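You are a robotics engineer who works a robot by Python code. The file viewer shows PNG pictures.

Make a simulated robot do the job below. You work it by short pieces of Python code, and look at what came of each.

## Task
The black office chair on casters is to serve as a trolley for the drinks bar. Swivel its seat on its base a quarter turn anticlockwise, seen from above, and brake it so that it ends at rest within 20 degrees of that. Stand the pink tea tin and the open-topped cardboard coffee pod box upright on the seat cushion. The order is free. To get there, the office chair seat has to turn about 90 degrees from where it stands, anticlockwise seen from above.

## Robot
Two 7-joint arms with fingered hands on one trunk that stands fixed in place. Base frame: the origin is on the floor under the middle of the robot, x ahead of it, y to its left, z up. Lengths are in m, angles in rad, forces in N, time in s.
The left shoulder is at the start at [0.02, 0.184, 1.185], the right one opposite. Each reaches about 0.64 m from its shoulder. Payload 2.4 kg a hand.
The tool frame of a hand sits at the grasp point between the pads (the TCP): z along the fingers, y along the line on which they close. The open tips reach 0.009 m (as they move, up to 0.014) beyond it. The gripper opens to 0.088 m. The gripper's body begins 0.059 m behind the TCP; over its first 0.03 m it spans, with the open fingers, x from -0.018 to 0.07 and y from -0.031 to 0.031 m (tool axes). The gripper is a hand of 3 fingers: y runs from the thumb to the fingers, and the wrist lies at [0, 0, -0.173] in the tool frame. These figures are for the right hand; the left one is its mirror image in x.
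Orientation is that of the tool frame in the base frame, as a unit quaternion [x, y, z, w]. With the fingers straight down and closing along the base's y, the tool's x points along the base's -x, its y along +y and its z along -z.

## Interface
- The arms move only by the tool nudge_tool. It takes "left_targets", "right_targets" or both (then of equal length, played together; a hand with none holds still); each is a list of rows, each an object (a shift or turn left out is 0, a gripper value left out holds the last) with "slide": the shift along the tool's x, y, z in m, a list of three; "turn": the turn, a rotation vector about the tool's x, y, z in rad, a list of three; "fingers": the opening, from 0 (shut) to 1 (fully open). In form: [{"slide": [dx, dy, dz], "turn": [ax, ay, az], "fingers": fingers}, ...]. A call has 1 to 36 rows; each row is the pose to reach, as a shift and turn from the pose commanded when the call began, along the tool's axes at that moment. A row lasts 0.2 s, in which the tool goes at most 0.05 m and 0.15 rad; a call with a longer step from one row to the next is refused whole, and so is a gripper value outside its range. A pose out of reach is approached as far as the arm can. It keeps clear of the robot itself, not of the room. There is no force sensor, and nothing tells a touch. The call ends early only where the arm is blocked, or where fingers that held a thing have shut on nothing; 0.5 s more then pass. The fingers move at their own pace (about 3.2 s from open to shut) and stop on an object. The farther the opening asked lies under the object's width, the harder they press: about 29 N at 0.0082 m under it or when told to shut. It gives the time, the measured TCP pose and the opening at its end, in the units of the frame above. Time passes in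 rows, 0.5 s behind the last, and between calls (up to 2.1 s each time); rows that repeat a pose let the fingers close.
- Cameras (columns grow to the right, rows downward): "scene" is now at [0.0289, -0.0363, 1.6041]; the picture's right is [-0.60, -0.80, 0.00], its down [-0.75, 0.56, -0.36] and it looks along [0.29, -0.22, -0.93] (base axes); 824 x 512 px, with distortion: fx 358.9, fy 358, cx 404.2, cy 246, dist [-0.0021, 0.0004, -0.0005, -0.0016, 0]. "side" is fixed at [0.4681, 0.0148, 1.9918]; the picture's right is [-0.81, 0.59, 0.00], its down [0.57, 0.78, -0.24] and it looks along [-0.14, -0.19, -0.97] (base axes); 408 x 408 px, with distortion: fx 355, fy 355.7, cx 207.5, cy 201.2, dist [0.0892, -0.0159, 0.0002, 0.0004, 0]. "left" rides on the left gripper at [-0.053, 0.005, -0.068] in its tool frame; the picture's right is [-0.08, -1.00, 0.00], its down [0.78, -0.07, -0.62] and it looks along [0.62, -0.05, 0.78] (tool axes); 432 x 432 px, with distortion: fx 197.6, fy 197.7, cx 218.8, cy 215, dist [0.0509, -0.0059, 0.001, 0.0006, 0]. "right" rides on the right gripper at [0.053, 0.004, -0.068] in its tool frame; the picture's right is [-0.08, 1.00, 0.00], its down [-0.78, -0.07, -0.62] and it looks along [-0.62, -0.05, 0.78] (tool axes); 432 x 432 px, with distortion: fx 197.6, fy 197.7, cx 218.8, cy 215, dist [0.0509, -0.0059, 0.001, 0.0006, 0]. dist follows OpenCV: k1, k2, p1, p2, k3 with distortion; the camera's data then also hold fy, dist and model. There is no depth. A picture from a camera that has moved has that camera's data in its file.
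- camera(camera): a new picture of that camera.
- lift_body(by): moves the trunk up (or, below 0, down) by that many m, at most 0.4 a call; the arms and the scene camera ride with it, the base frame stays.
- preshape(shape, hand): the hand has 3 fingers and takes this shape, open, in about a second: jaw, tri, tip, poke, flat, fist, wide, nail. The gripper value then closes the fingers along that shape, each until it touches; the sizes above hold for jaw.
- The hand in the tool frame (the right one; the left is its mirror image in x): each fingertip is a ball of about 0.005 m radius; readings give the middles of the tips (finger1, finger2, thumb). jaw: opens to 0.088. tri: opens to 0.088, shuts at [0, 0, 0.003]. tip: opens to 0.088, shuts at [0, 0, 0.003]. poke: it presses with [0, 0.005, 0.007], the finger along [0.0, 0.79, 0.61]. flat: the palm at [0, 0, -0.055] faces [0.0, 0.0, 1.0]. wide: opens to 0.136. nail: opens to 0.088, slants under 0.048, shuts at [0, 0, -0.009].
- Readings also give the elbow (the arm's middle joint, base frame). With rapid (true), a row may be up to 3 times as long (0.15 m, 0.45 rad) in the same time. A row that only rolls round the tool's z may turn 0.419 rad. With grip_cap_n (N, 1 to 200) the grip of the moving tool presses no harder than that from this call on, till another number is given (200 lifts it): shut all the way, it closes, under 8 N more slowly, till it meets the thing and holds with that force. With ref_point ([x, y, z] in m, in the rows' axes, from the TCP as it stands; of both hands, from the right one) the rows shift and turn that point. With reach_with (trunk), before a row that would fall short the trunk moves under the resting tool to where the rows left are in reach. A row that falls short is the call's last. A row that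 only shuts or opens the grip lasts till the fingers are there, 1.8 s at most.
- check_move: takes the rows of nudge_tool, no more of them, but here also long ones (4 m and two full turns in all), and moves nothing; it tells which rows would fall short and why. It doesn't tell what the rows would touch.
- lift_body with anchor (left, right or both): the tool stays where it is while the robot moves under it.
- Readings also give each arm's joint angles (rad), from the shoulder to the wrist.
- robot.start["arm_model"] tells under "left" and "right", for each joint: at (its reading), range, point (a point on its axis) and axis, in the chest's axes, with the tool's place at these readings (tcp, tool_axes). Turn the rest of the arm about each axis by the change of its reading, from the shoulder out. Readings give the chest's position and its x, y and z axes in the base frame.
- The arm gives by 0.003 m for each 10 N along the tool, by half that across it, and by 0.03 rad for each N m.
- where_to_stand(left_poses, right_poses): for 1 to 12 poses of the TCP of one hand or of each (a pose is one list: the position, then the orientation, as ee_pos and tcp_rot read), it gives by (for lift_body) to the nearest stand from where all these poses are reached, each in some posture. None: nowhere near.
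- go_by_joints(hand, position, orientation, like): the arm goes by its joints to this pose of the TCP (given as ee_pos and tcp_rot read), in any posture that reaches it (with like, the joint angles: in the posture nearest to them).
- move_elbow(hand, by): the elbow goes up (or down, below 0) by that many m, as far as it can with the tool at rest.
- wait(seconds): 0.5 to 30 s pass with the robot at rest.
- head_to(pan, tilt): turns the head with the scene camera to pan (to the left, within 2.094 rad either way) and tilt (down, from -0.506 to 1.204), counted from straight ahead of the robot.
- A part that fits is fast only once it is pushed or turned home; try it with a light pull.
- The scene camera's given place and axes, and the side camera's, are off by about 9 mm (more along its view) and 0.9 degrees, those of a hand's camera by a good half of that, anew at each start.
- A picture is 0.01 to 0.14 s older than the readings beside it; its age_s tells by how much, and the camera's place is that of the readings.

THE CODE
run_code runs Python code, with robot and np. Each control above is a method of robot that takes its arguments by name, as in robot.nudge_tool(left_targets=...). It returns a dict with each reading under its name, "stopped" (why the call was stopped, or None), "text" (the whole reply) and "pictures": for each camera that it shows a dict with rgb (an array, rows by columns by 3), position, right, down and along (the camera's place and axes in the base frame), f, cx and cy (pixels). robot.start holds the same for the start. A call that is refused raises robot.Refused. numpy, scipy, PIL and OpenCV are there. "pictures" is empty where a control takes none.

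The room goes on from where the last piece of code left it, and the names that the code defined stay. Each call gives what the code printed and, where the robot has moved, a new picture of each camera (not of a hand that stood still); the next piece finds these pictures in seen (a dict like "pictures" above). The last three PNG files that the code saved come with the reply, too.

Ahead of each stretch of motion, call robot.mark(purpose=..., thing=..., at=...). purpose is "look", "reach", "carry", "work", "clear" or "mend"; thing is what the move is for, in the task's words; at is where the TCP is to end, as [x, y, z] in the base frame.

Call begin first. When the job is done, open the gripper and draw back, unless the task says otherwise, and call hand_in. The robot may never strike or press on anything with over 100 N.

Request:
begin()

```text
The code runs in /workdir/runs/start0.
time_s: 0.0
left_ee_pos: [0.3493, 0.0325, 1.2591]
left_tcp_rot: [-0.001, 1.0, 0.0, 0.0]
left_opening: 0.0879
left_shape: jaw
left_fingertips: [[-0.0073, 0.0498, 0.002], [0.008, 0.0493, 0.003], [-0.0008, -0.0507, 0.0028]]
left_joint angles: [2.297, 0.063, 1.388, 0.88, 2.225, 1.927, -0.7]
left_elbow: [0.2025, 0.1737, 1.341]
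right_ee_pos: [0.323, -0.3073, 1.3131]
right_tcp_rot: [0.0, 1.0, -0.001, 0.0]
right_opening: 0.0882
right_shape: jaw
right_fingertips: [[0.0084, 0.0482, 0.0038], [-0.0084, 0.0489, 0.0045], [0.0003, -0.0495, 0.0029]]
right_joint angles: [2.515, -0.07, -1.147, 0.801, -2.478, 2.011, 0.84]
right_elbow: [0.1702, -0.1904, 1.3723]
trunk travel left (down, up): [-0.398, 0.432]
chest position: [0.0003, -0.0009, 1.1843]
chest axes: [[1.0, 0.0004, -0.0003], [-0.0004, 1.0, 0.0001], [0.0003, -0.0001, 1.0]]
head pan, tilt: [-0.641, 1.201]
at 0 s; pictures: scene, right, left, side
```

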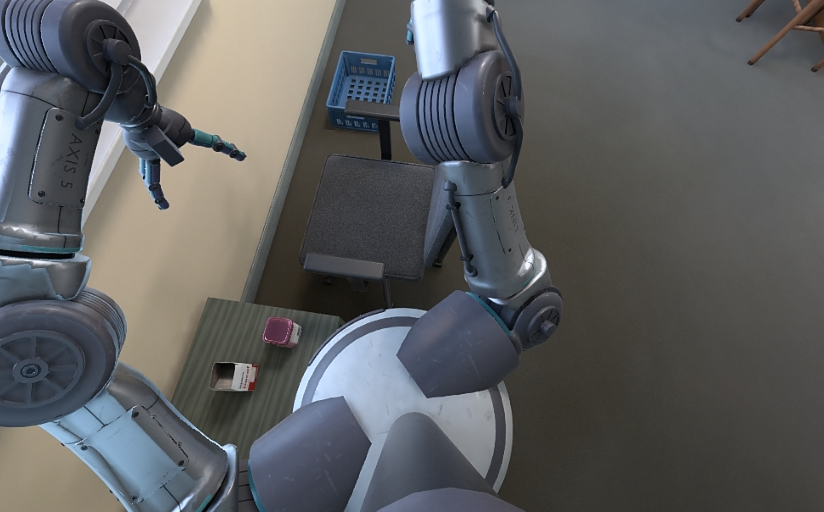

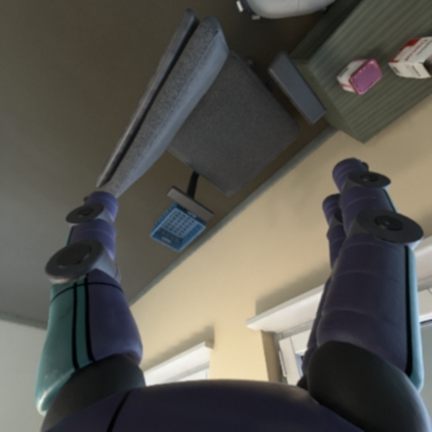

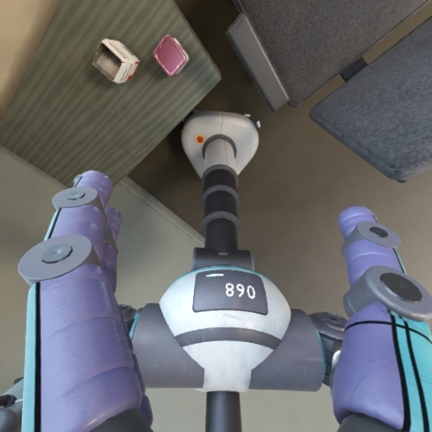

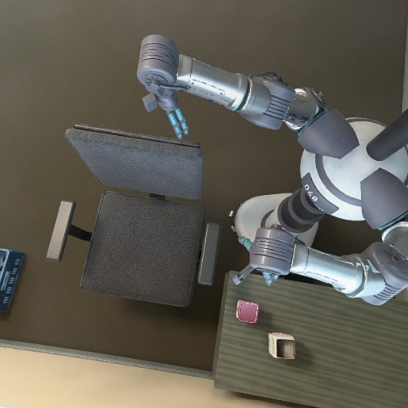

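```python
import numpy as np, cv2, json
from PIL import Image
S=robot.start
print(S.keys())
for k,p in S['pictures'].items():
    print(k,{a:(b if a!='rgb' else b.shape) for a,b in p.items()})
print(json.dumps(S['arm_model'],default=str))
def up(p,name,box=None,s=3):
    im=Image.fromarray(p['rgb'] if isinstance(p,dict) else p)
    if box: im=im.crop(box)
    im=im.resize((int(im.width*s),int(im.height*s)),Image.BICUBIC); im.save(name)
P0=S['pictures']
up(P0['side'],'side.png',s=3)
up(P0['scene'],'scene.png',(150,100,550,450),s=3)
up(P0['left'],'left.png',(0,0,432,220),s=3)
```

```text
dict_keys(['stopped', 'text', 'time_s', 'left_ee_pos', 'left_tcp_rot', 'left_opening', 'left_shape', 'left_fingertips', 'left_joint angles', 'left_elbow', 'right_ee_pos', 'right_tcp_rot', 'right_opening', 'right_shape', 'right_fingertips', 'right_joint angles', 'right_elbow', 'trunk travel left (down, up)', 'chest position', 'chest axes', 'head pan, tilt', 'pictures', 'arm_model'])
scene {'position': array([ 0.0289, -0.0363,  1.6041]), 'right': array([-5.980e-01, -8.015e-01,  1.000e-04]), 'down': array([-0.7472,  0.5573, -0.3621]), 'along': array([ 0.2902, -0.2166, -0.9321]), 'f': 358.9, 'cx': 404.2, 'cy': 246.0, 'fy': 358.0, 'dist': array([-0.0021,  0.0004, -0.0005, -0.0016,  0.    ]), 'model': 'radial', 'age_s': 0.045, 'rgb': (512, 824, 3)}
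right {'position': array([ 0.2716, -0.3036,  1.3798]), 'right': array([8.340e-02, 9.965e-01, 1.000e-04]), 'down': array([ 0.7812, -0.0654,  0.6209]), 'along': array([ 0.6187, -0.0517, -0.7839]), 'f': 197.6, 'cx': 218.8, 'cy': 215.0, 'fy': 197.7, 'dist': array([ 0.0509, -0.0059,  0.001 ,  0.0006,  0.    ]), 'model': 'radial', 'age_s': 0.014, 'rgb': (432, 432, 3)}
left {'position': array([0.4022, 0.0364, 1.3272]), 'right': array([ 0.086 , -0.9963, -0.0019]), 'down': array([-0.7805, -0.0686,  0.6214]), 'along': array([-0.6192, -0.052 , -0.7835]), 'f': 197.6, 'cx': 218.8, 'cy': 215.0, 'fy': 197.7, 'dist': array([ 0.0509, -0.0059,  0.001 ,  0.0006,  0.    ]), 'model': 'radial', 'age_s': 0.044, 'rgb': (432, 432, 3)}
side {'position': array([0.4681, 0.0148, 1.9918]), 'right': array([-0.8074,  0.59  ,  0.    ]), 'down': array([ 0.5726,  0.7836, -0.241 ]), 'along': array([-0.1422, -0.1946, -0.9705]), 'f': 355.0, 'cx': 207.5, 'cy': 201.2, 'fy': 355.7, 'dist': array([ 0.0892, -0.0159,  0.0002,  0.0004,  0.    ]), 'model': 'radial', 'age_s': 0.063, 'rgb': (408, 408, 3)}
{"left": {"at": [2.29703, 0.06266, 1.38719, 0.8793, 2.22617, 1.92702, -0.7004], "range": [[-1.15192, 2.96706], [-0.40143, 2.56563], [-2.56563, 2.56563], [0.03491, 2.51327], [-2.86234, 2.86234], [-2.00713, 2.00713], [-3.00197, 3.00197]], "point": [[0.0197, 0.1233, 0.0002], [0.0197, 0.1844, 0.0002], [0.0732, 0.1889, 0.0478], [0.2025, 0.1737, 0.1563], [0.2575, 0.1407, 0.196], [0.3482, 0.0332, 0.2484], [0.3483, 0.0333, 0.1934]], "axis": [[0.0, -1.0, 0.0001], [-0.6643, 0.0, 0.7475], [-0.746, -0.0626, -0.663], [0.6446, 0.1822, -0.7425], [-0.6046, 0.7159, -0.3492], [0.7639, 0.6454, 0.0007], [-0.0008, -0.0001, 1.0]], "slides": [false, false, false, false, false, false, false], "tcp": [0.3484, 0.0333, 0.0753], "tool_axes": [[-1.0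, -0.001, -0.0008], [-0.001, 1.0, 0.0001], [0.0008, 0.0001, -1.0]]}, "right": {"at": [2.51502, -0.06946, -1.14616, 0.80058, -2.47837, 2.00992, 0.83933], "range": [[-1.15192, 2.96706], [-0.40143, 2.56563], [-2.56563, 2.56563], [0.03491, 2.51327], [-2.86234, 2.86234], [-2.00713, 2.00713], [-3.00197, 3.00197]], "point": [[0.0197, -0.1231, 0.0002], [0.0197, -0.1842, 0.0002], [0.0616, -0.1793, 0.0582], [0.1693, -0.1915, 0.1886], [0.2211, -0.2163, 0.2374], [0.3221, -0.307, 0.3014], [0.3222, -0.307, 0.2464]], "axis": [[0.0, -1.0, 0.0001], [0.8102, 0.0, -0.5861], [0.5847, 0.0694, 0.8083], [0.7215, 0.411, -0.5572], [0.6733, -0.6041, 0.4263], [0.668, 0.7442, -0.0005], [0.0006, -0.0012, -1.0]], "slides": [false, false, false, false, false, false, false], "tcp": [0.3222, -0.3072, 0.1283], "tool_axes": [[-1.0, 0.0, -0.0006], [0.0, 1.0, -0.0012], [0.0006, -0.0012, -1.0]]}}
at 0 s; pictures: side.png, scene.png, left.png
```

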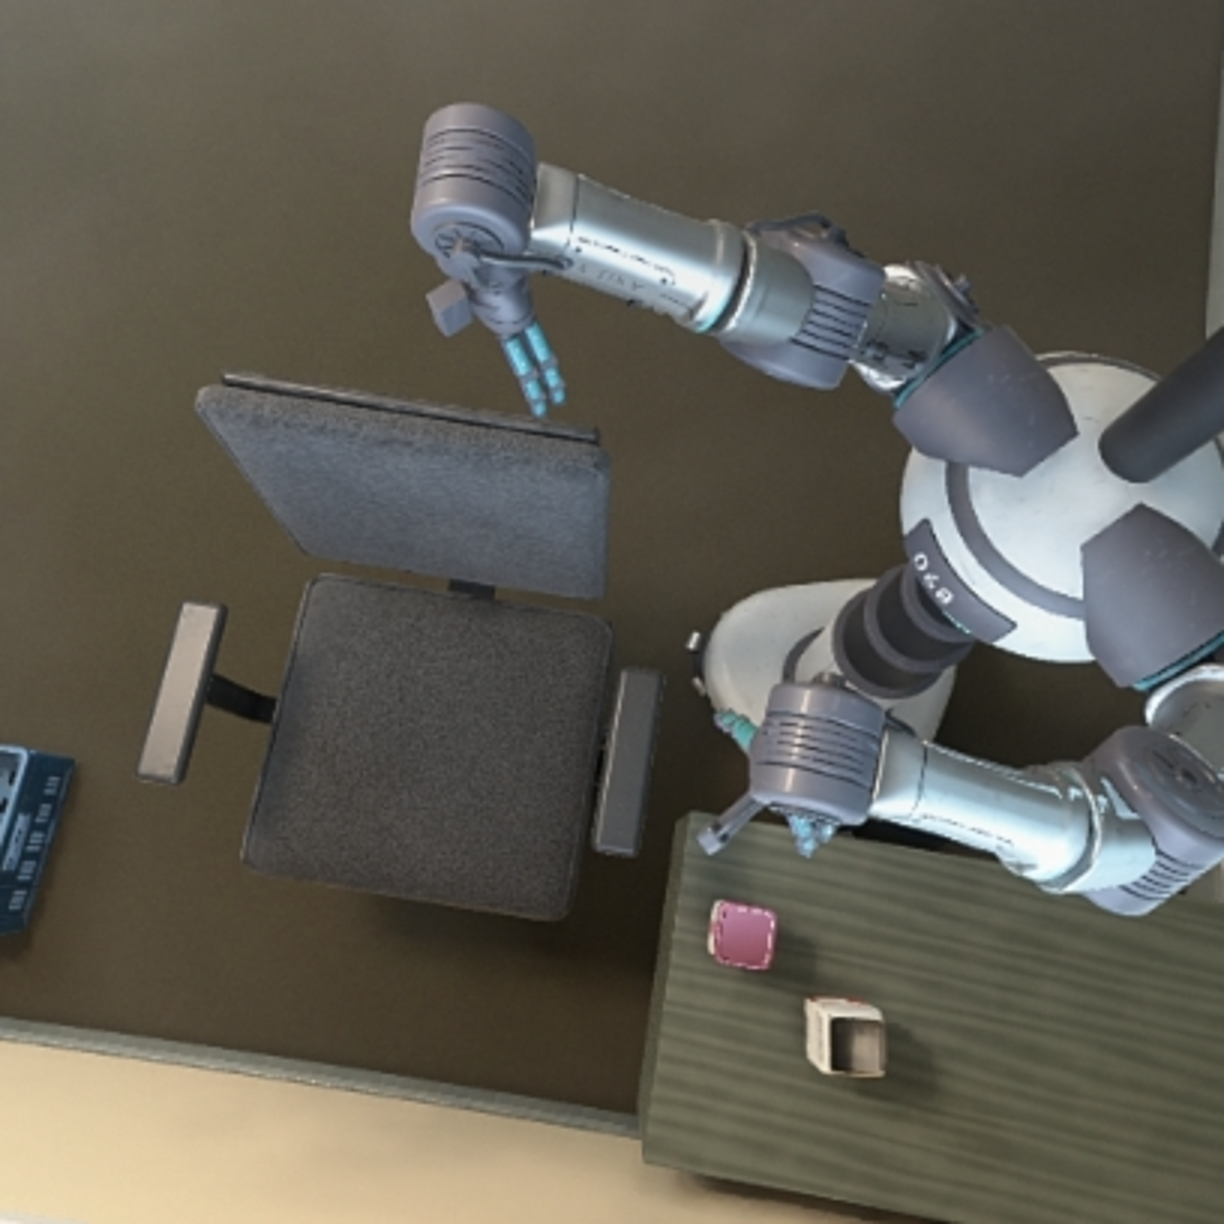

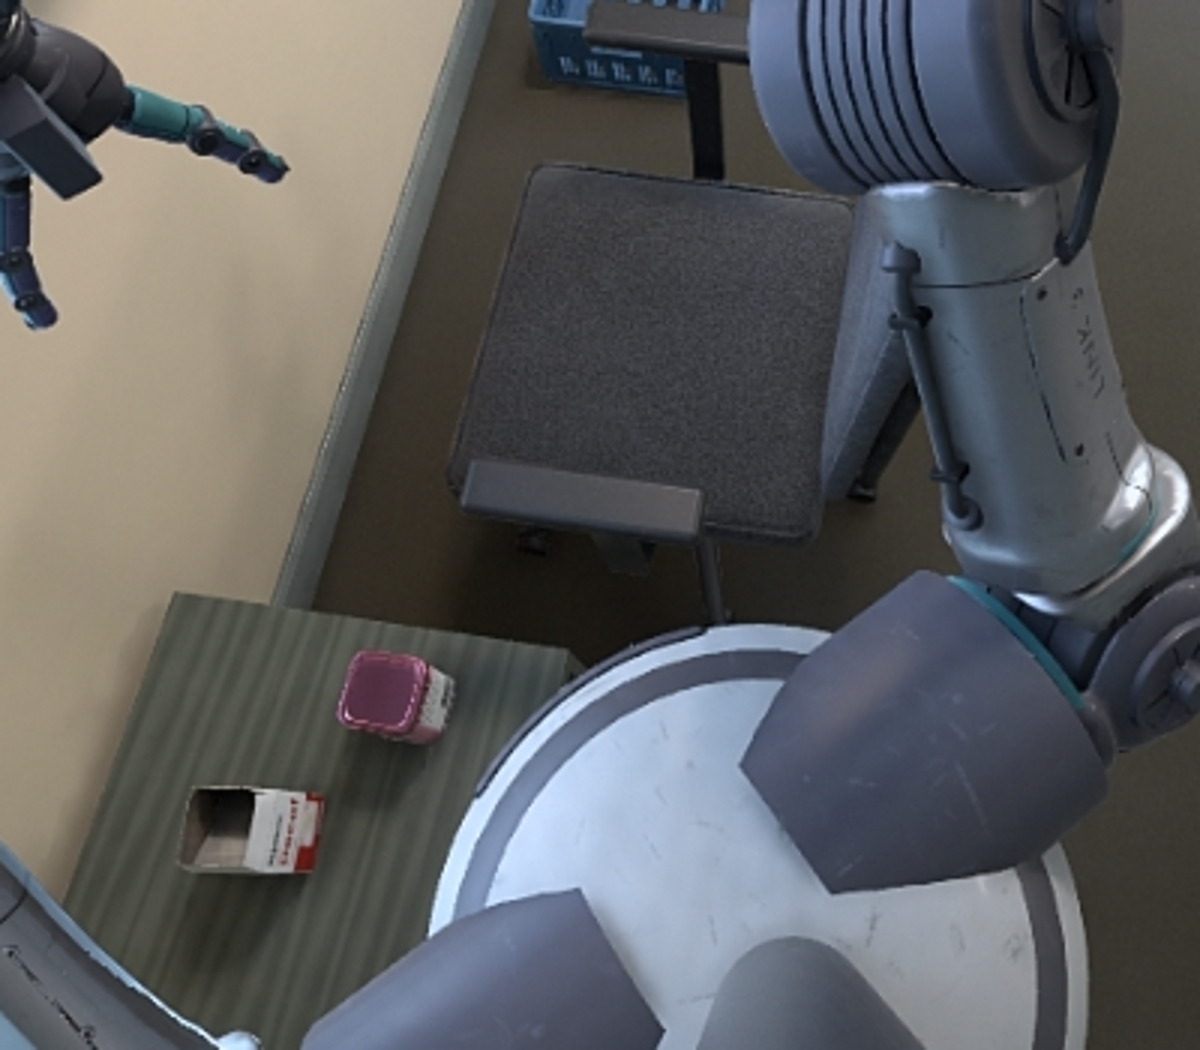

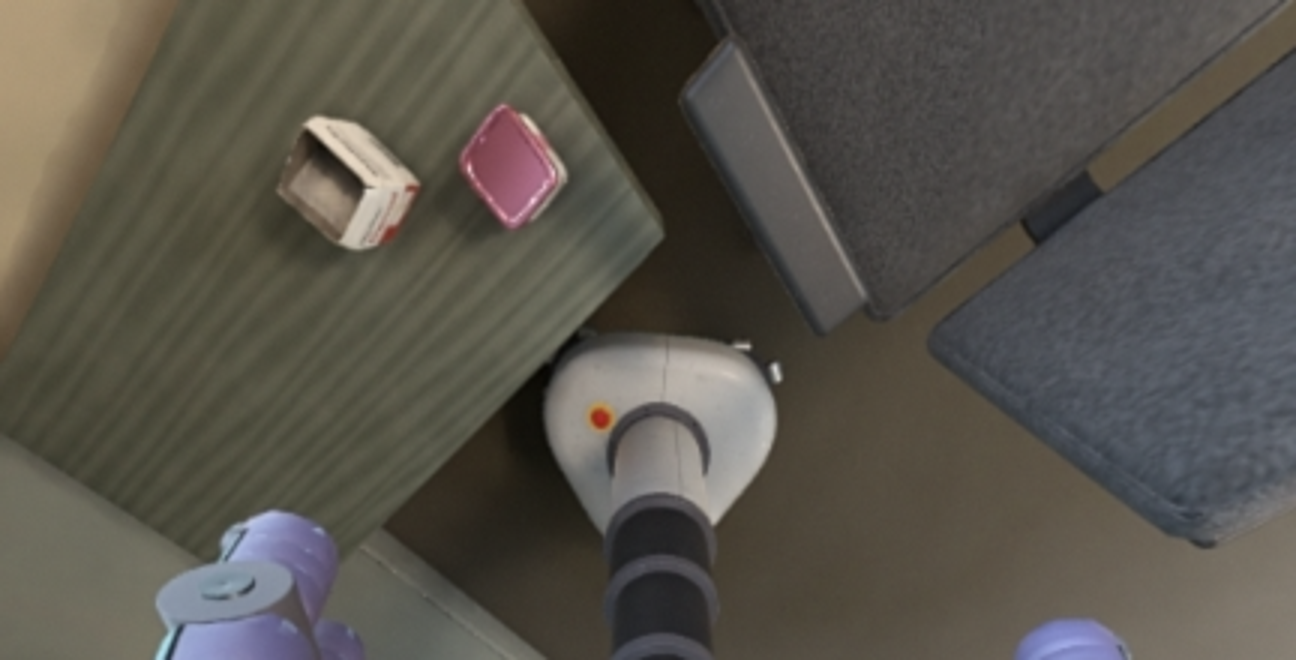

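```python
from scipy.spatial.transform import Rotation as R
from scipy.optimize import least_squares
def K(p): return np.array([[p['f'],0,p['cx']],[0,p['fy'],p['cy']],[0,0,1.]])
def Rm(p): return np.array([p['right'],p['down'],p['along']],float)
def ray(p,uv):
    n=cv2.undistortPoints(np.array([[uv]],float),K(p),np.array(p['dist'],float))[0,0]
    d=Rm(p).T@np.array([n[0],n[1],1]); return np.array(p['position'],float),d/np.linalg.norm(d)
def proj(p,X):
    X=np.atleast_2d(X).astype(float); Xc=(X-p['position'])@Rm(p).T
    return cv2.projectPoints(Xc,np.zeros(3),np.zeros(3),K(p),np.array(p['dist'],float))[0][:,0]
def onz(p,uv,z):
    o,d=ray(p,uv); return o+d*(z-o[2])/d[2]
def tri(obs):
    A=np.zeros((3,3));b=np.zeros(3)
    for p,uv in obs:
        o,d=ray(p,uv);M=np.eye(3)-np.outer(d,d);A+=M;b+=M@o
    X=np.linalg.solve(A,b)
    return X.round(4),[np.round(proj(p,X)[0]-uv,1).tolist() for p,uv in obs]
def grid(p,name,box,s=6,step=10):
    from PIL import ImageDraw
    im=Image.fromarray(p['rgb']).crop(box); im=im.resize((im.width*s,im.height*s),Image.BICUBIC)
    d=ImageDraw.Draw(im)
    for u in range((box[0]//step+1)*step,box[2],step):
        x=(u-box[0]+.5)*s; d.line([(x,0),(x,8)],fill='yellow'); d.text((x+2,8),str(u),fill='yellow')
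        for v in range((box[1]//step+1)*step,box[3],step):
            y=(v-box[1]+.5)*s; d.point([(x,y),(x+1,y),(x,y+1),(x-1,y),(x,y-1)],fill='yellow')
    for v in range((box[1]//step+1)*step,box[3],step):
        y=(v-box[1]+.5)*s; d.text((2,y-5),str(v),fill='yellow')
    im.save(name)
sc,sd,lf,rt=P0['scene'],P0['side'],P0['left'],P0['right']
f3=lambda x,y,ox=0,oy=0:(x/3-.5+ox,y/3-.5+oy)
fs=lambda x,y:f3(x,y,150,100)
print('table corner',tri([(sd,f3(690,812)),(sc,fs(568,648)),(lf,f3(663,236))]))
print('table far corner',tri([(sd,f3(644,1163)),(sc,fs(175,592))]))
print('tin top',tri([(sd,f3(745,936)),(sc,fs(382,692)),(lf,f3(509,166))]))
print('box top',tri([(sd,f3(857,1046)),(sc,fs(217,829)),(lf,f3(322,187))]))
print('near arm',tri([(sd,f3(630,763)),(sc,fs(583,500)),(lf,f3(773,187))]))
print('near arm front outer',tri([(sd,f3(636,855)),(sc,fs(462,508)),(lf,f3(682,98))]))
print('near arm rear outer',tri([(sd,f3(664,673)),(sc,fs(697,539)),(lf,f3(820,335))]))
print('far arm front',tri([(sd,f3(178,782)),(sc,fs(587,40))]))
print('seat FL',tri([(sd,f3(243,865)),(sc,fs(535,167))]))
print('seat near back',tri([(sd,f3(610,622)),(sc,fs(815,537)),(lf,f3(880,318))]))
grid(rt,'r.png',(80,0,432,270),s=4,step=20)
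grid(sd,'s.png',(220,280,320,380),s=10)
grid(sc,'c.png',(195,300,315,410),s=10)
```

```text
table corner (array([0.3366, 0.013 , 0.3868]), [[1.8, 1.3], [-0.8, 0.8], [3.4, -0.9]])
table far corner (array([0.6687, 0.3377, 0.3724]), [[0.4, 0.4], [0.5, -0.4]])
tin top (array([0.3851, 0.1832, 0.5013]), [[1.5, 1.5], [-1.7, 0.3], [4.0, 0.6]])
box top (array([0.3517, 0.357 , 0.5581]), [[2.1, 0.8], [-3.5, 0.0], [5.2, 0.5]])
near arm (array([ 0.3895, -0.0829,  0.613 ]), [[-0.5, 2.3], [-1.3, 1.7], [3.8, 2.6]])
near arm front outer (array([0.4451, 0.0123, 0.6326]), [[0.6, 1.1], [-1.1, 1.1], [3.5, 0.2]])
near arm rear outer (array([ 0.2835, -0.1481,  0.6418]), [[0.4, 1.3], [-0.3, 1.3], [2.6, 0.0]])
far arm front (array([ 0.855 , -0.4031,  0.6156]), [[0.6, 1.0], [1.0, -0.8]])
seat FL (array([ 0.902 , -0.3122,  0.3956]), [[0.8, 1.2], [1.2, -0.9]])
seat near back (array([ 0.2684, -0.2897,  0.3941]), [[0.7, 1.3], [0.1, 1.2], [2.5, -0.4]])
at 0 s; pictures: r.png, s.png, c.png
```

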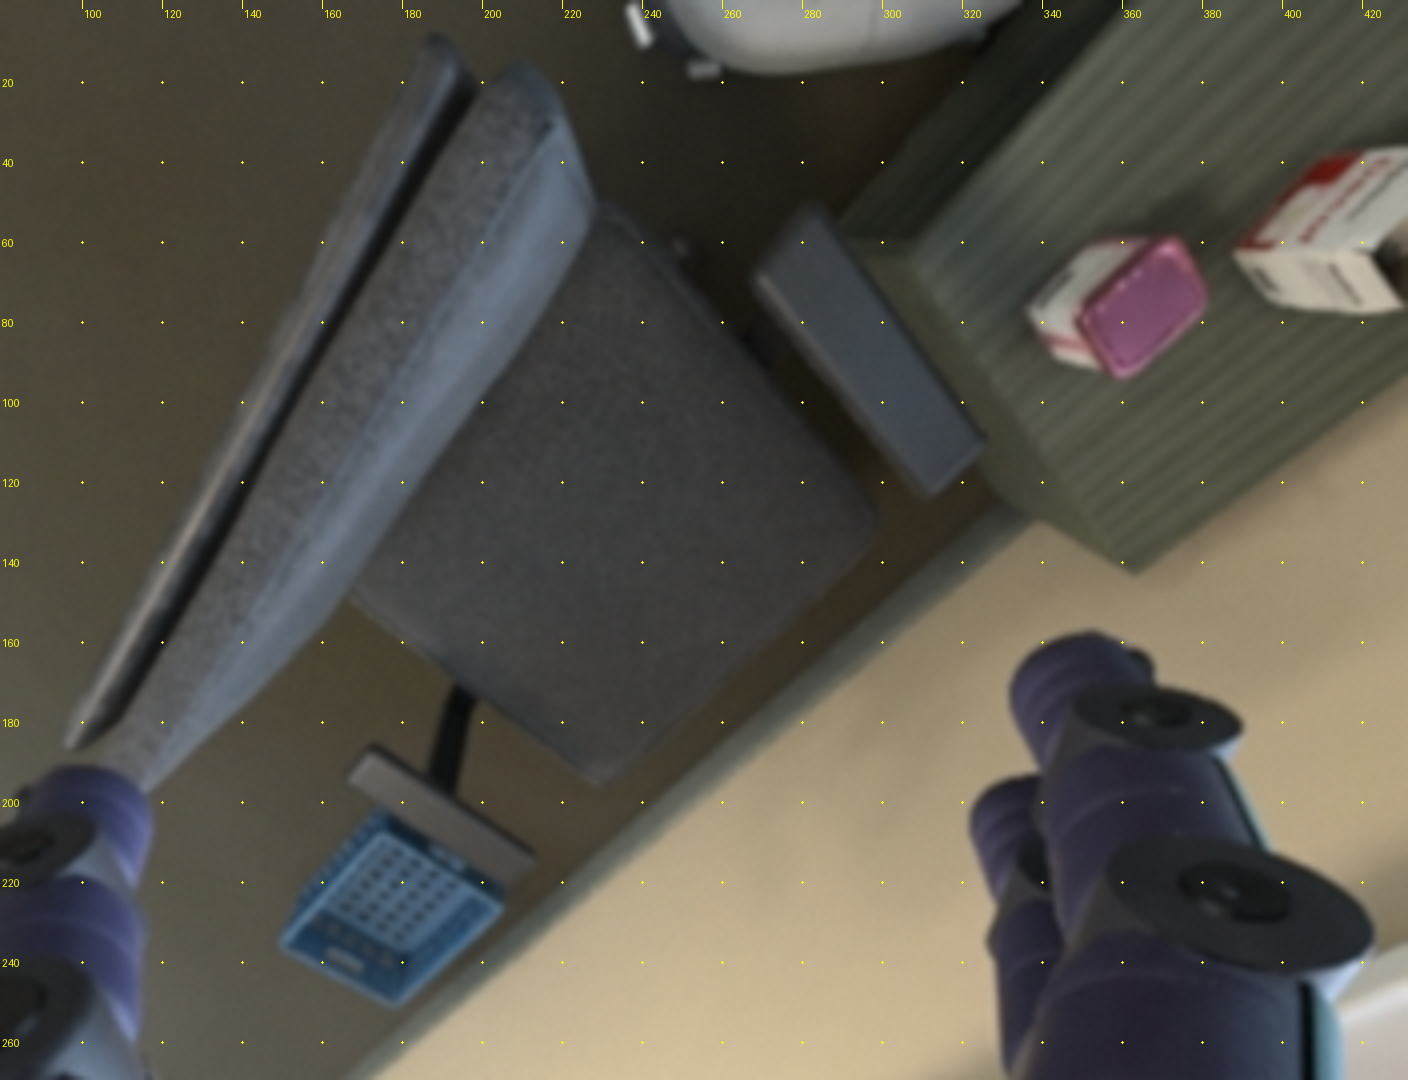

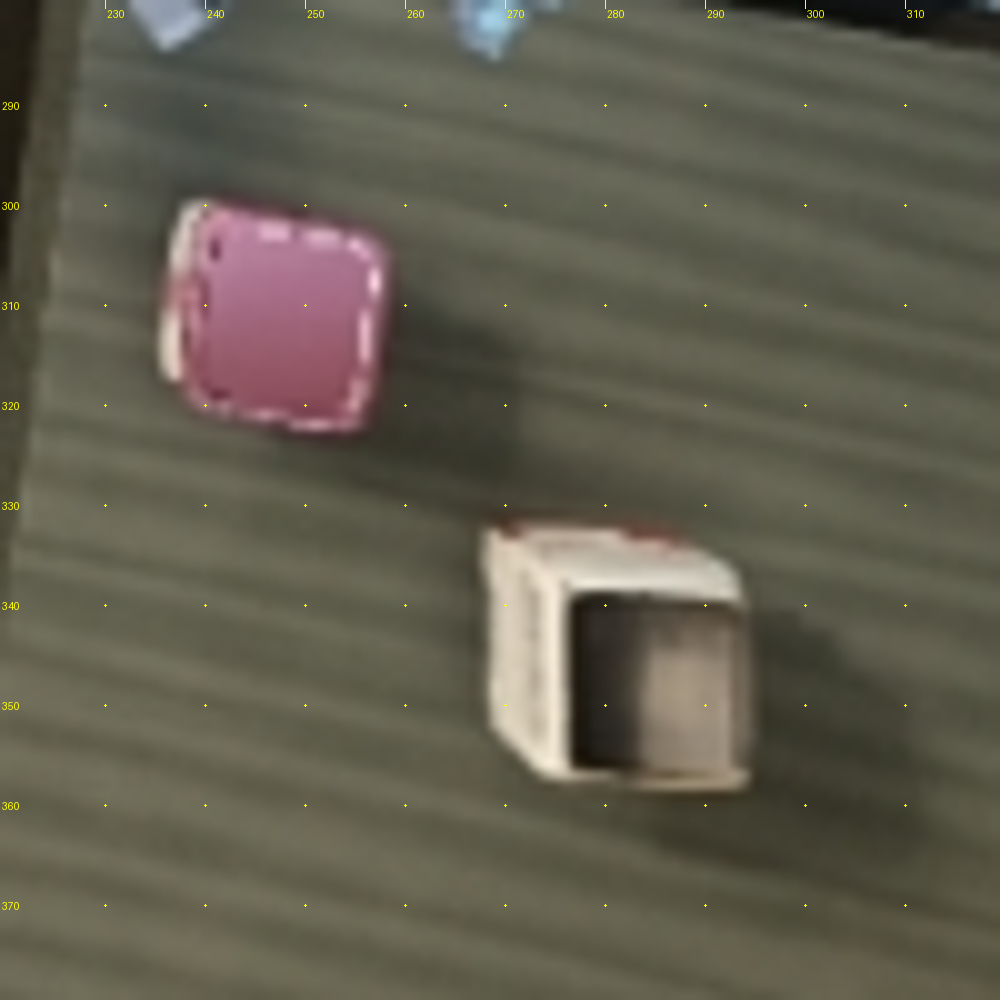

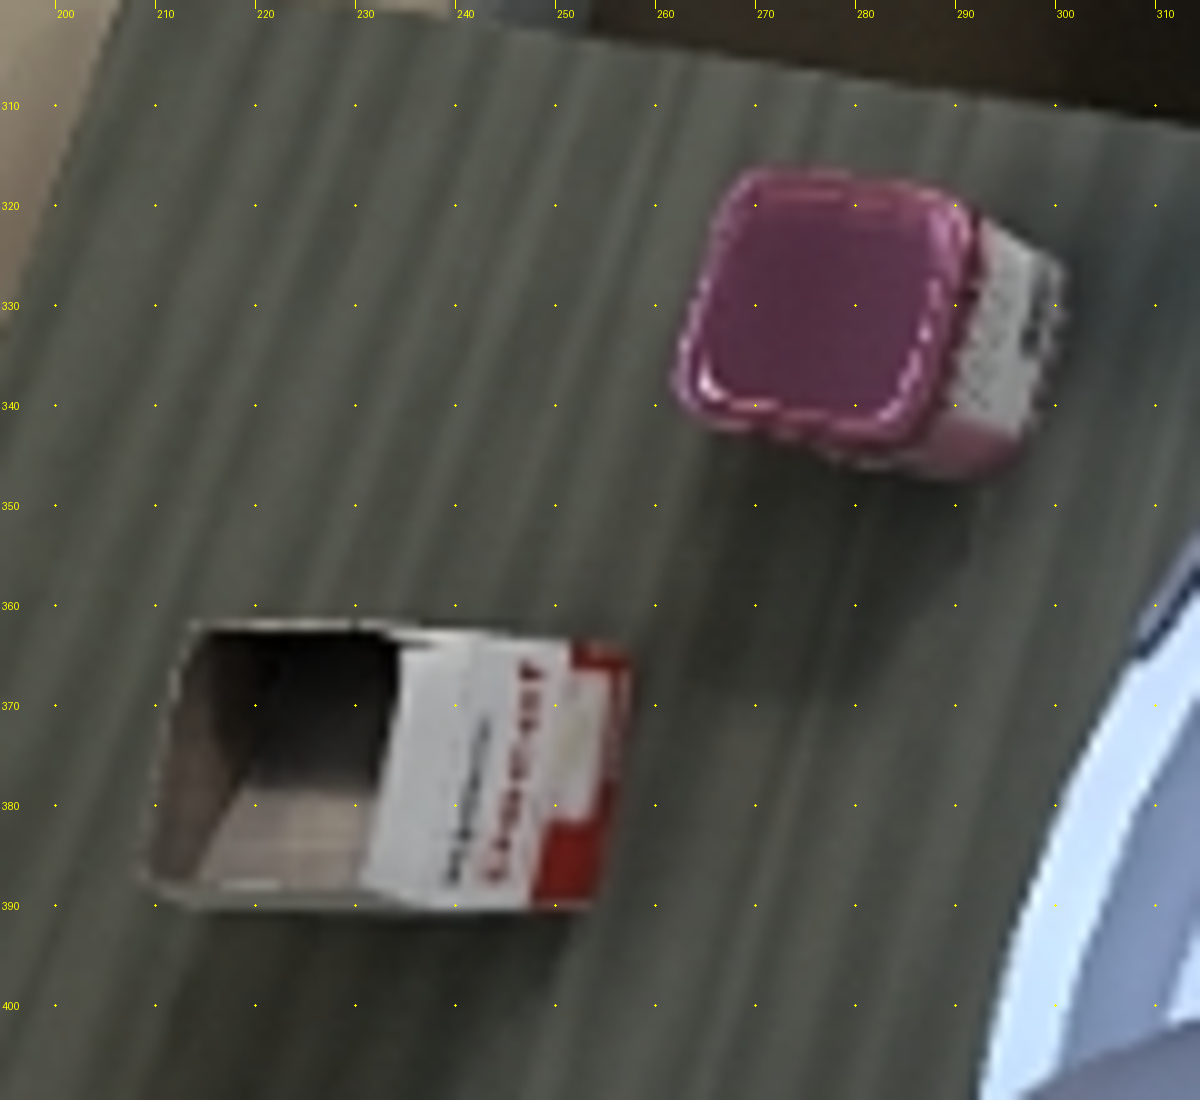

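```python
grid(sd,'s.png',(35,100,290,325),s=5,step=10)
grid(sc,'c.png',(280,80,470,330),s=6,step=10)
grid(lf,'l.png',(70,0,432,200),s=4,step=20)
```

```text
at 0 s; pictures: s.png, c.png, l.png
```

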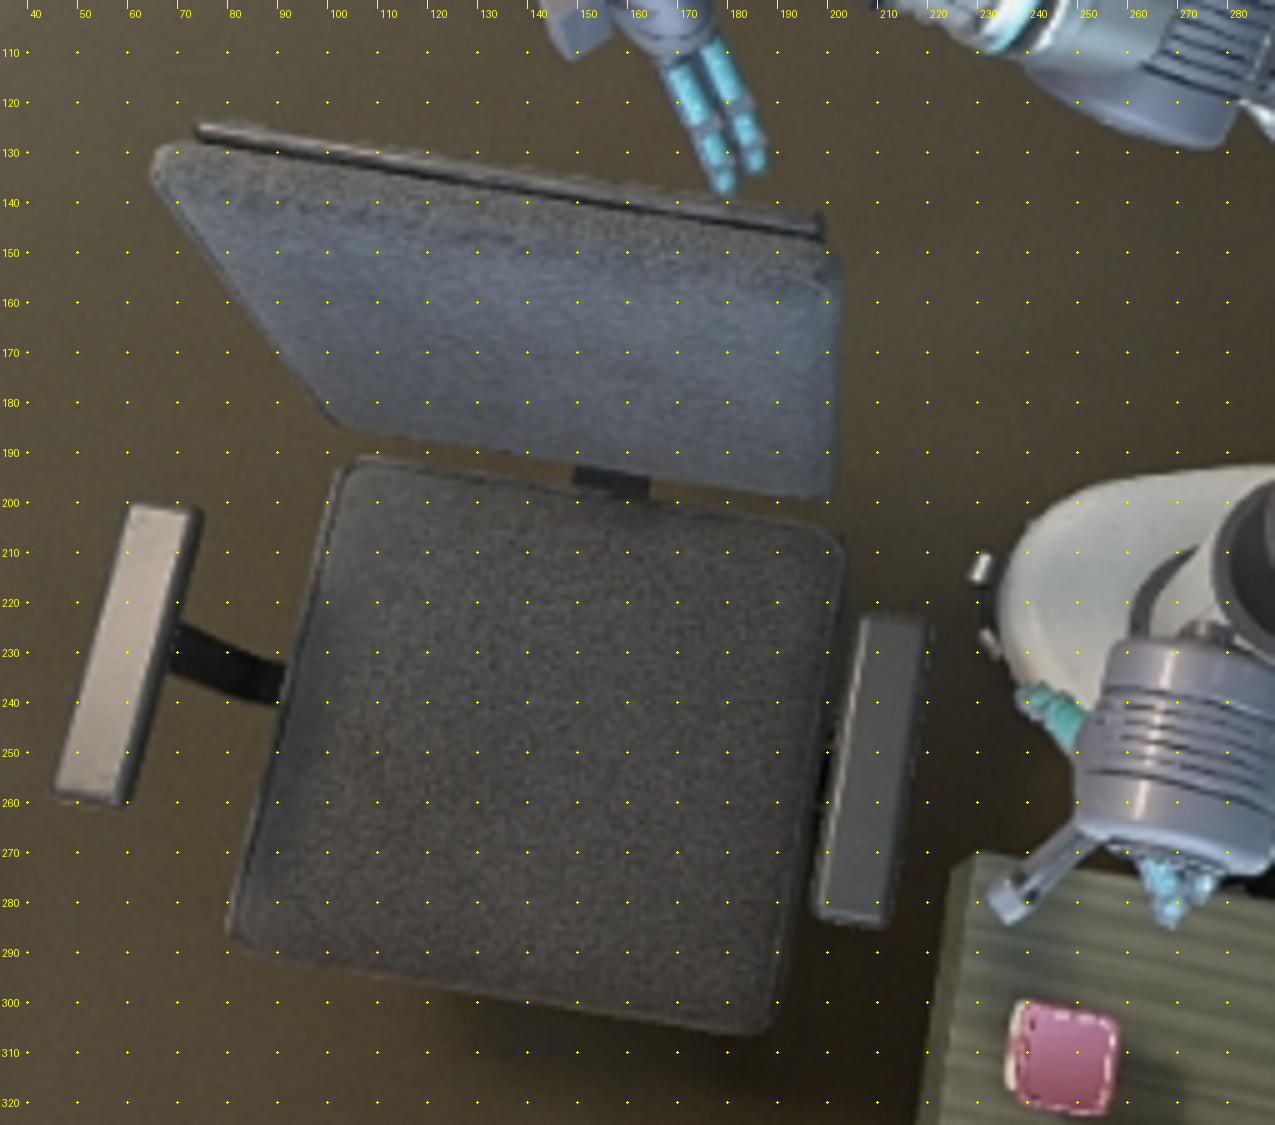

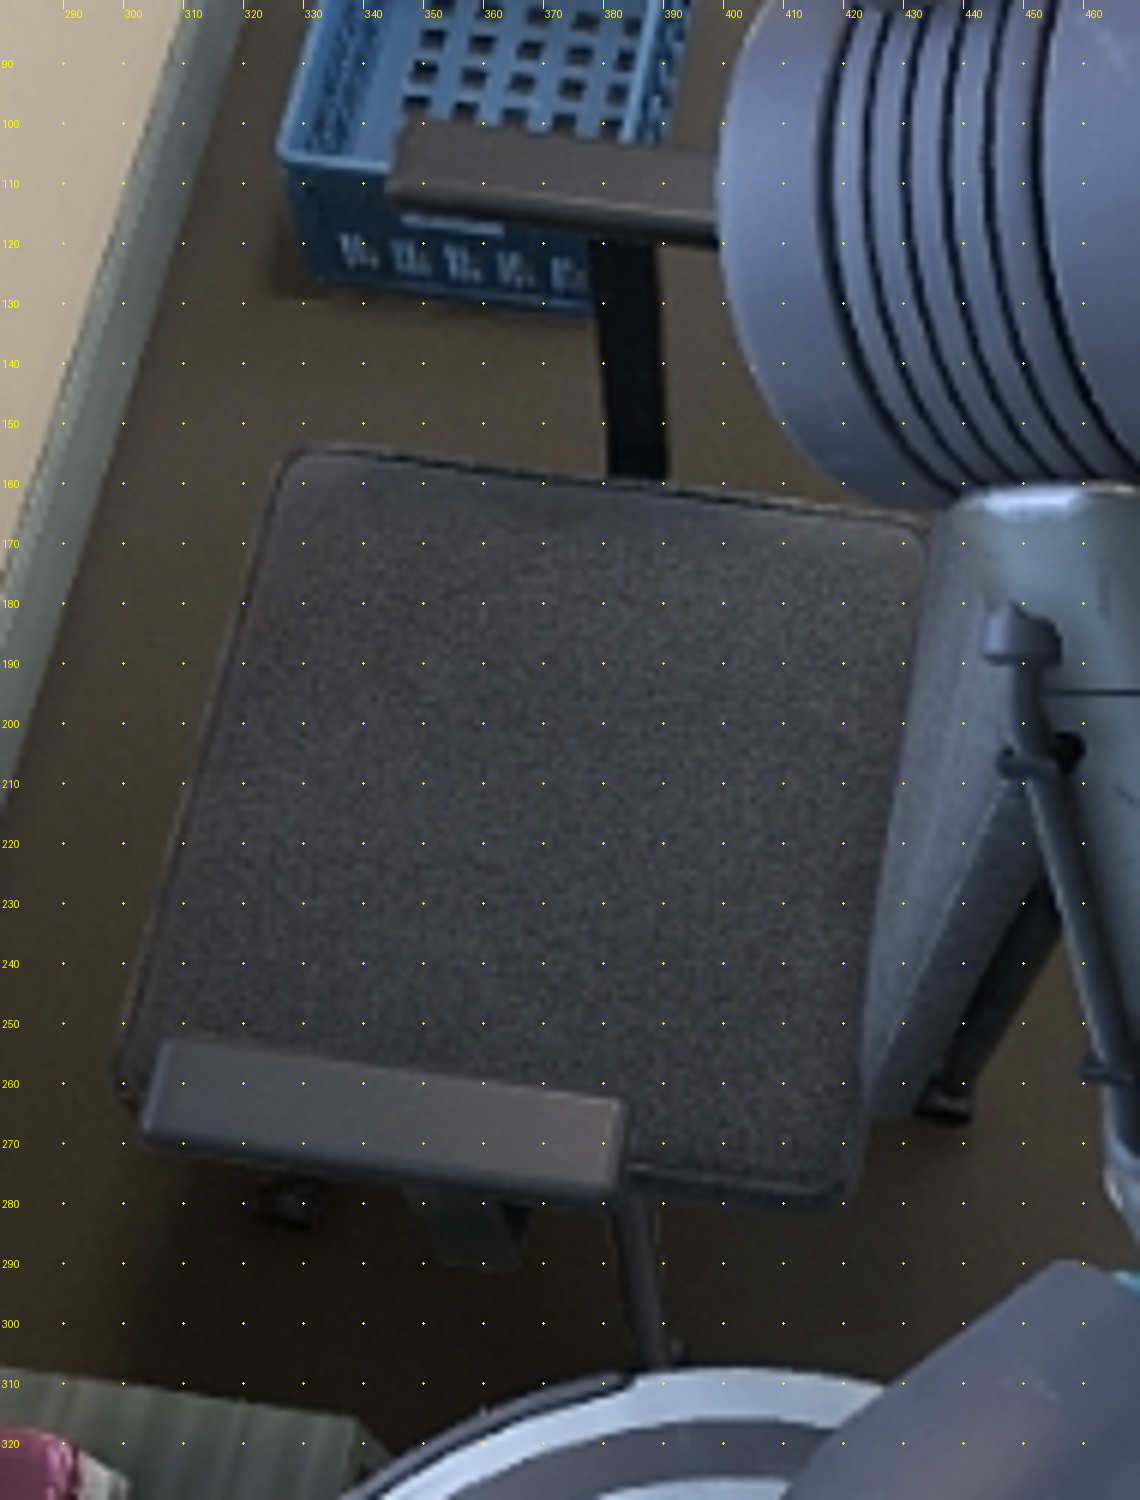

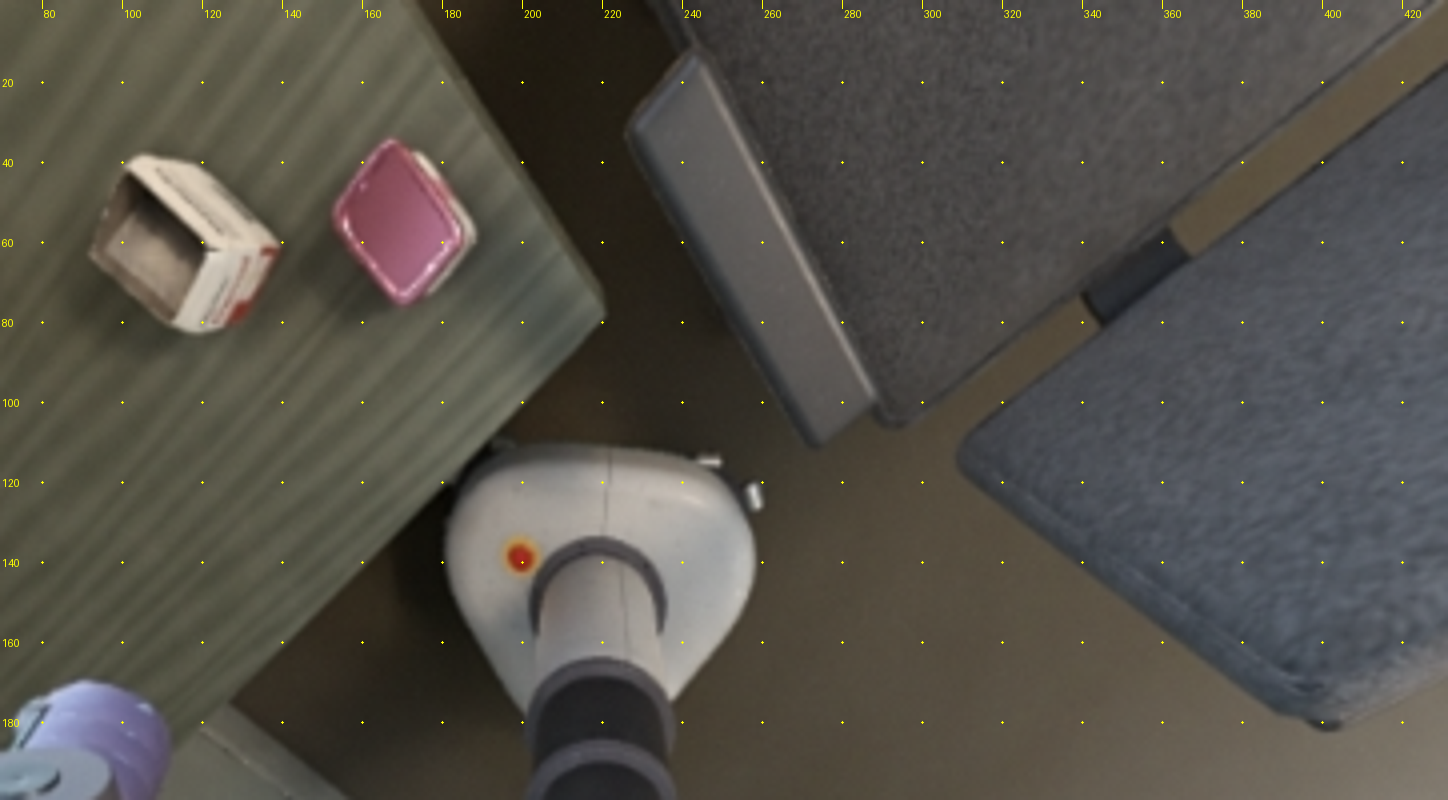

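```python
def tips(r,h):
    Rt=R.from_quat(r[h+'_tcp_rot']).as_matrix(); return np.array(r[h+'_ee_pos'])+np.array(r[h+'_fingertips'])@Rt.T
print(proj(sd,tips(S,'right')),proj(sd,tips(S,'left')),proj(sc,tips(S,'left')))
views={'sd':('side',sd),'sc':('scene',sc),'lf':('left',lf),'rt':('right',rt)}
OBS={
'tabA':{'sd':(229.5,270),'sc':(338.5,315.7),'lf':(220.7,78),'rt':(306,63)},
'tabB':{'sd':f3(644,1163),'sc':fs(175,592),'rt':(363,143)},
'tin':{'sd':(247.9,311.2),'sc':(276.5,329.7),'lf':(169,54.8),'rt':(365.5,76)},
'bx1':{'sd':(276.3,338.3),'sc':(234.5,363),'lf':(121,61.5),'rt':(421.5,62)},
'bx2':{'sd':(294.3,339.5),'sc':(230.5,388),'lf':(112.5,80)},
'bx3':{'sd':(294.2,358),'sc':(209,387.5),'lf':(92,63.5)},
'bx4':{'sd':(276,356.8),'sc':(214,362),'lf':(101.8,40)},
'bxb1':{'sd':(268,331.8),'sc':(258,364),'lf':(139.3,61),'rt':(387.5,62.5)},
'nFO':{'sd':(211.5,284.5),'sc':(303,268.5),'lf':(226,32.5),'rt':(326,109.5)},
'nFI':{'sd':(197.5,282.5),'sc':(306.3,252.5),'lf':(243,12),'rt':(312,123.5)},
'nRO':{'sd':(219.5,224),'sc':(382.3,278),'lf':(274,111.3),'rt':(283,50)},
'nRI':{'sd':(206.5,222.5),'sc':(383.7,262.3),'lf':(288.7,99),'rt':(267.5,67.5)},
'fFO':{'sd':(45.3,257.8),'sc':(347,98.5),'rt':(213.5,213.5)},
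'fFI':{'sd':(58.3,259.3),'sc':(344,111),'rt':(205,222)},
'fRO':{'sd':(60.3,200.2),'rt':(166,193)},
'fRI':{'sd':(73,201.3),'rt':(172,186)},
'shN':{'sd':(199,143.5),'lf':(402,181.5),'rt':(188.5,8)},
'shF':{'sd':(73.5,124.3),'rt':(96,186)},
'seatFF':{'sd':(81,288),'sc':(327.5,155),'rt':(230,195.5)},
'seatNF':{'sd':(187.5,304.5),'sc':(299,260),'rt':(299,129.5)},
'seatNR':{'sd':(202,207),'sc':(421,277.5),'lf':(293.5,105)},
'seatFR':{'sd':(103,192),'sc':(432.5,167.5)},
}
OBS['fFO']['rt'],OBS['fFI']['rt']=(205,222),(213.5,213.5)
def corr(p,x):
    q=dict(p);M=Rm(p); q['position']=np.array(p['position'])+M.T@x[:3]
    M2=R.from_rotvec(x[3:6]).as_matrix()@M; q['right'],q['down'],q['along']=M2; return q
cams=['side','scene','left','right']
FIX=[]
def bundle(OBS,FIX=[]):
    names=list(OBS)
    X0=np.array([tri([(views[v][1],uv) for v,uv in OBS[n].items()])[0] for n in names])
    def res(x):
        C={c:x[6*i:6*i+6] for i,c in enumerate(cams)};X=x[24:].reshape(-1,3);r=[]
        V={v:corr(p,C[c]) for v,(c,p) in views.items()}
        for n,Xi in zip(names,X):
            for v,uv in OBS[n].items(): r+=list((proj(V[v],Xi)[0]-uv)/0.6)
        for v,Xi,uv in FIX: r+=list((proj(V[v],Xi)[0]-uv)/1.0)
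        for c in cams:
            k=1 if c in('side','scene') else .55
            r+=list(C[c]/(k*np.array([.005,.005,.008,.009,.009,.009])))
        return np.array(r)
    o=least_squares(res,np.r_[np.zeros(24),X0.ravel()],loss='soft_l1',f_scale=2)
    C={c:o.x[6*i:6*i+6] for i,c in enumerate(cams)};X=dict(zip(names,o.x[24:].reshape(-1,3)))
    for c in cams: print(c,C[c].round(4))
    for n in names: print(n,X[n].round(4),[np.round(proj(corr(views[v][1],C[views[v][0]]),X[n])[0]-uv,1).tolist() for v,uv in OBS[n].items()])
    return C,X
C,X=bundle(OBS)
grid(sd,'s.png',(160,110,290,295),s=7,step=10)
grid(sc,'c.png',(130,120,260,220),s=8,step=10)
```

```text
[[189.31670723 134.42768337]
 [182.91047264 139.28866824]
 [159.19195816 101.28223274]] [[272.46578896 284.3818748 ]
 [278.16352993 279.5513603 ]
 [244.05882611 241.77967211]] [[137.60756057 197.49852665]
 [144.15126614 207.66927047]
 [224.41074035 155.74968297]]
side [-0.001  -0.0023  0.0079  0.008  -0.0114  0.0005]
scene [-0.0057  0.0027 -0.0161  0.0004  0.0023 -0.006 ]
left [-0.0008  0.0017  0.0049 -0.0005 -0.0001 -0.0084]
right [-0.0014  0.0024  0.0052  0.0007 -0.0032  0.0058]
tabA [0.3324 0.0213 0.4143] [[0.3, -0.0], [0.5, 0.1], [0.1, -0.1], [0.3, 0.4]]
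tabB [0.6553 0.3422 0.4177] [[0.1, -0.0], [-0.1, -0.1], [-0.1, -0.1]]
tin [0.3811 0.1876 0.5299] [[-0.0, 0.5], [0.1, -0.3], [-0.3, 1.0], [-0.2, 0.5]]
bx1 [0.3566 0.318  0.5722] [[0.1, 0.5], [0.3, 0.0], [0.5, -0.3], [0.3, -0.1]]
bx2 [0.3065 0.3593 0.5669] [[-0.6, 0.3], [0.1, 0.0], [-0.2, 0.4]]
bx3 [0.3431 0.4063 0.5669] [[0.2, -0.4], [-0.2, 0.1], [0.2, -0.4]]
bx4 [0.3968 0.3657 0.5629] [[-0.3, 0.1], [0.3, -0.1], [-0.4, 0.2]]
bxb1 [0.3568 0.3094 0.4263] [[-0.1, 0.1], [-0.3, -0.1], [0.3, -0.5], [0.0, -0.9]]
nFO [0.438  0.0202 0.6686] [[-0.2, -0.2], [-0.5, 0.2], [0.2, -0.1], [-0.1, -0.2]]
nFI [ 0.4738 -0.0141  0.6686] [[0.2, -0.1], [0.1, -0.4], [-0.1, -0.3], [-0.0, -0.7]]
nRO [ 0.2832 -0.1369  0.6755] [[0.2, -0.2], [-1.3, 0.1], [0.0, 0.4], [-0.7, 0.0]]
nRI [ 0.3171 -0.1709  0.6691] [[0.5, -0.4], [0.3, -0.0], [-0.1, -0.3], [0.2, 0.2]]
fFO [ 0.8596 -0.4103  0.6774] [[-0.6, -0.5], [-0.1, -0.2], [1.0, -1.2]]
fFI [ 0.8268 -0.3758  0.6704] [[0.5, 0.4], [0.0, -0.0], [-0.7, 0.4]]
fRO [ 0.7138 -0.5692  0.6513] [[0.2, 0.3], [-0.4, 0.2]]
fRI [ 0.6764 -0.5332  0.6616] [[0.4, 0.4], [-0.5, 0.3]]
shN [ 0.2248 -0.3453  0.9621] [[-0.4, -0.9], [-0.3, 0.3], [0.2, 0.2]]
shF [ 0.501  -0.6226  0.9513] [[0.1, 0.2], [-0.2, 0.0]]
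seatFF [ 0.8751 -0.2883  0.4472] [[-0.2, 0.0], [0.1, -0.2], [0.3, -0.5]]
seatNF [0.5597 0.0252 0.4595] [[-0.4, -0.6], [0.1, 1.0], [0.4, 1.2]]
seatNR [ 0.2681 -0.2736  0.4322] [[-0.3, -0.2], [-0.4, 0.5], [0.4, 0.1]]
seatFR [ 0.585  -0.5808  0.4443] [[0.3, 0.8], [0.6, -0.3]]
at 0 s; pictures: s.png, c.png
```

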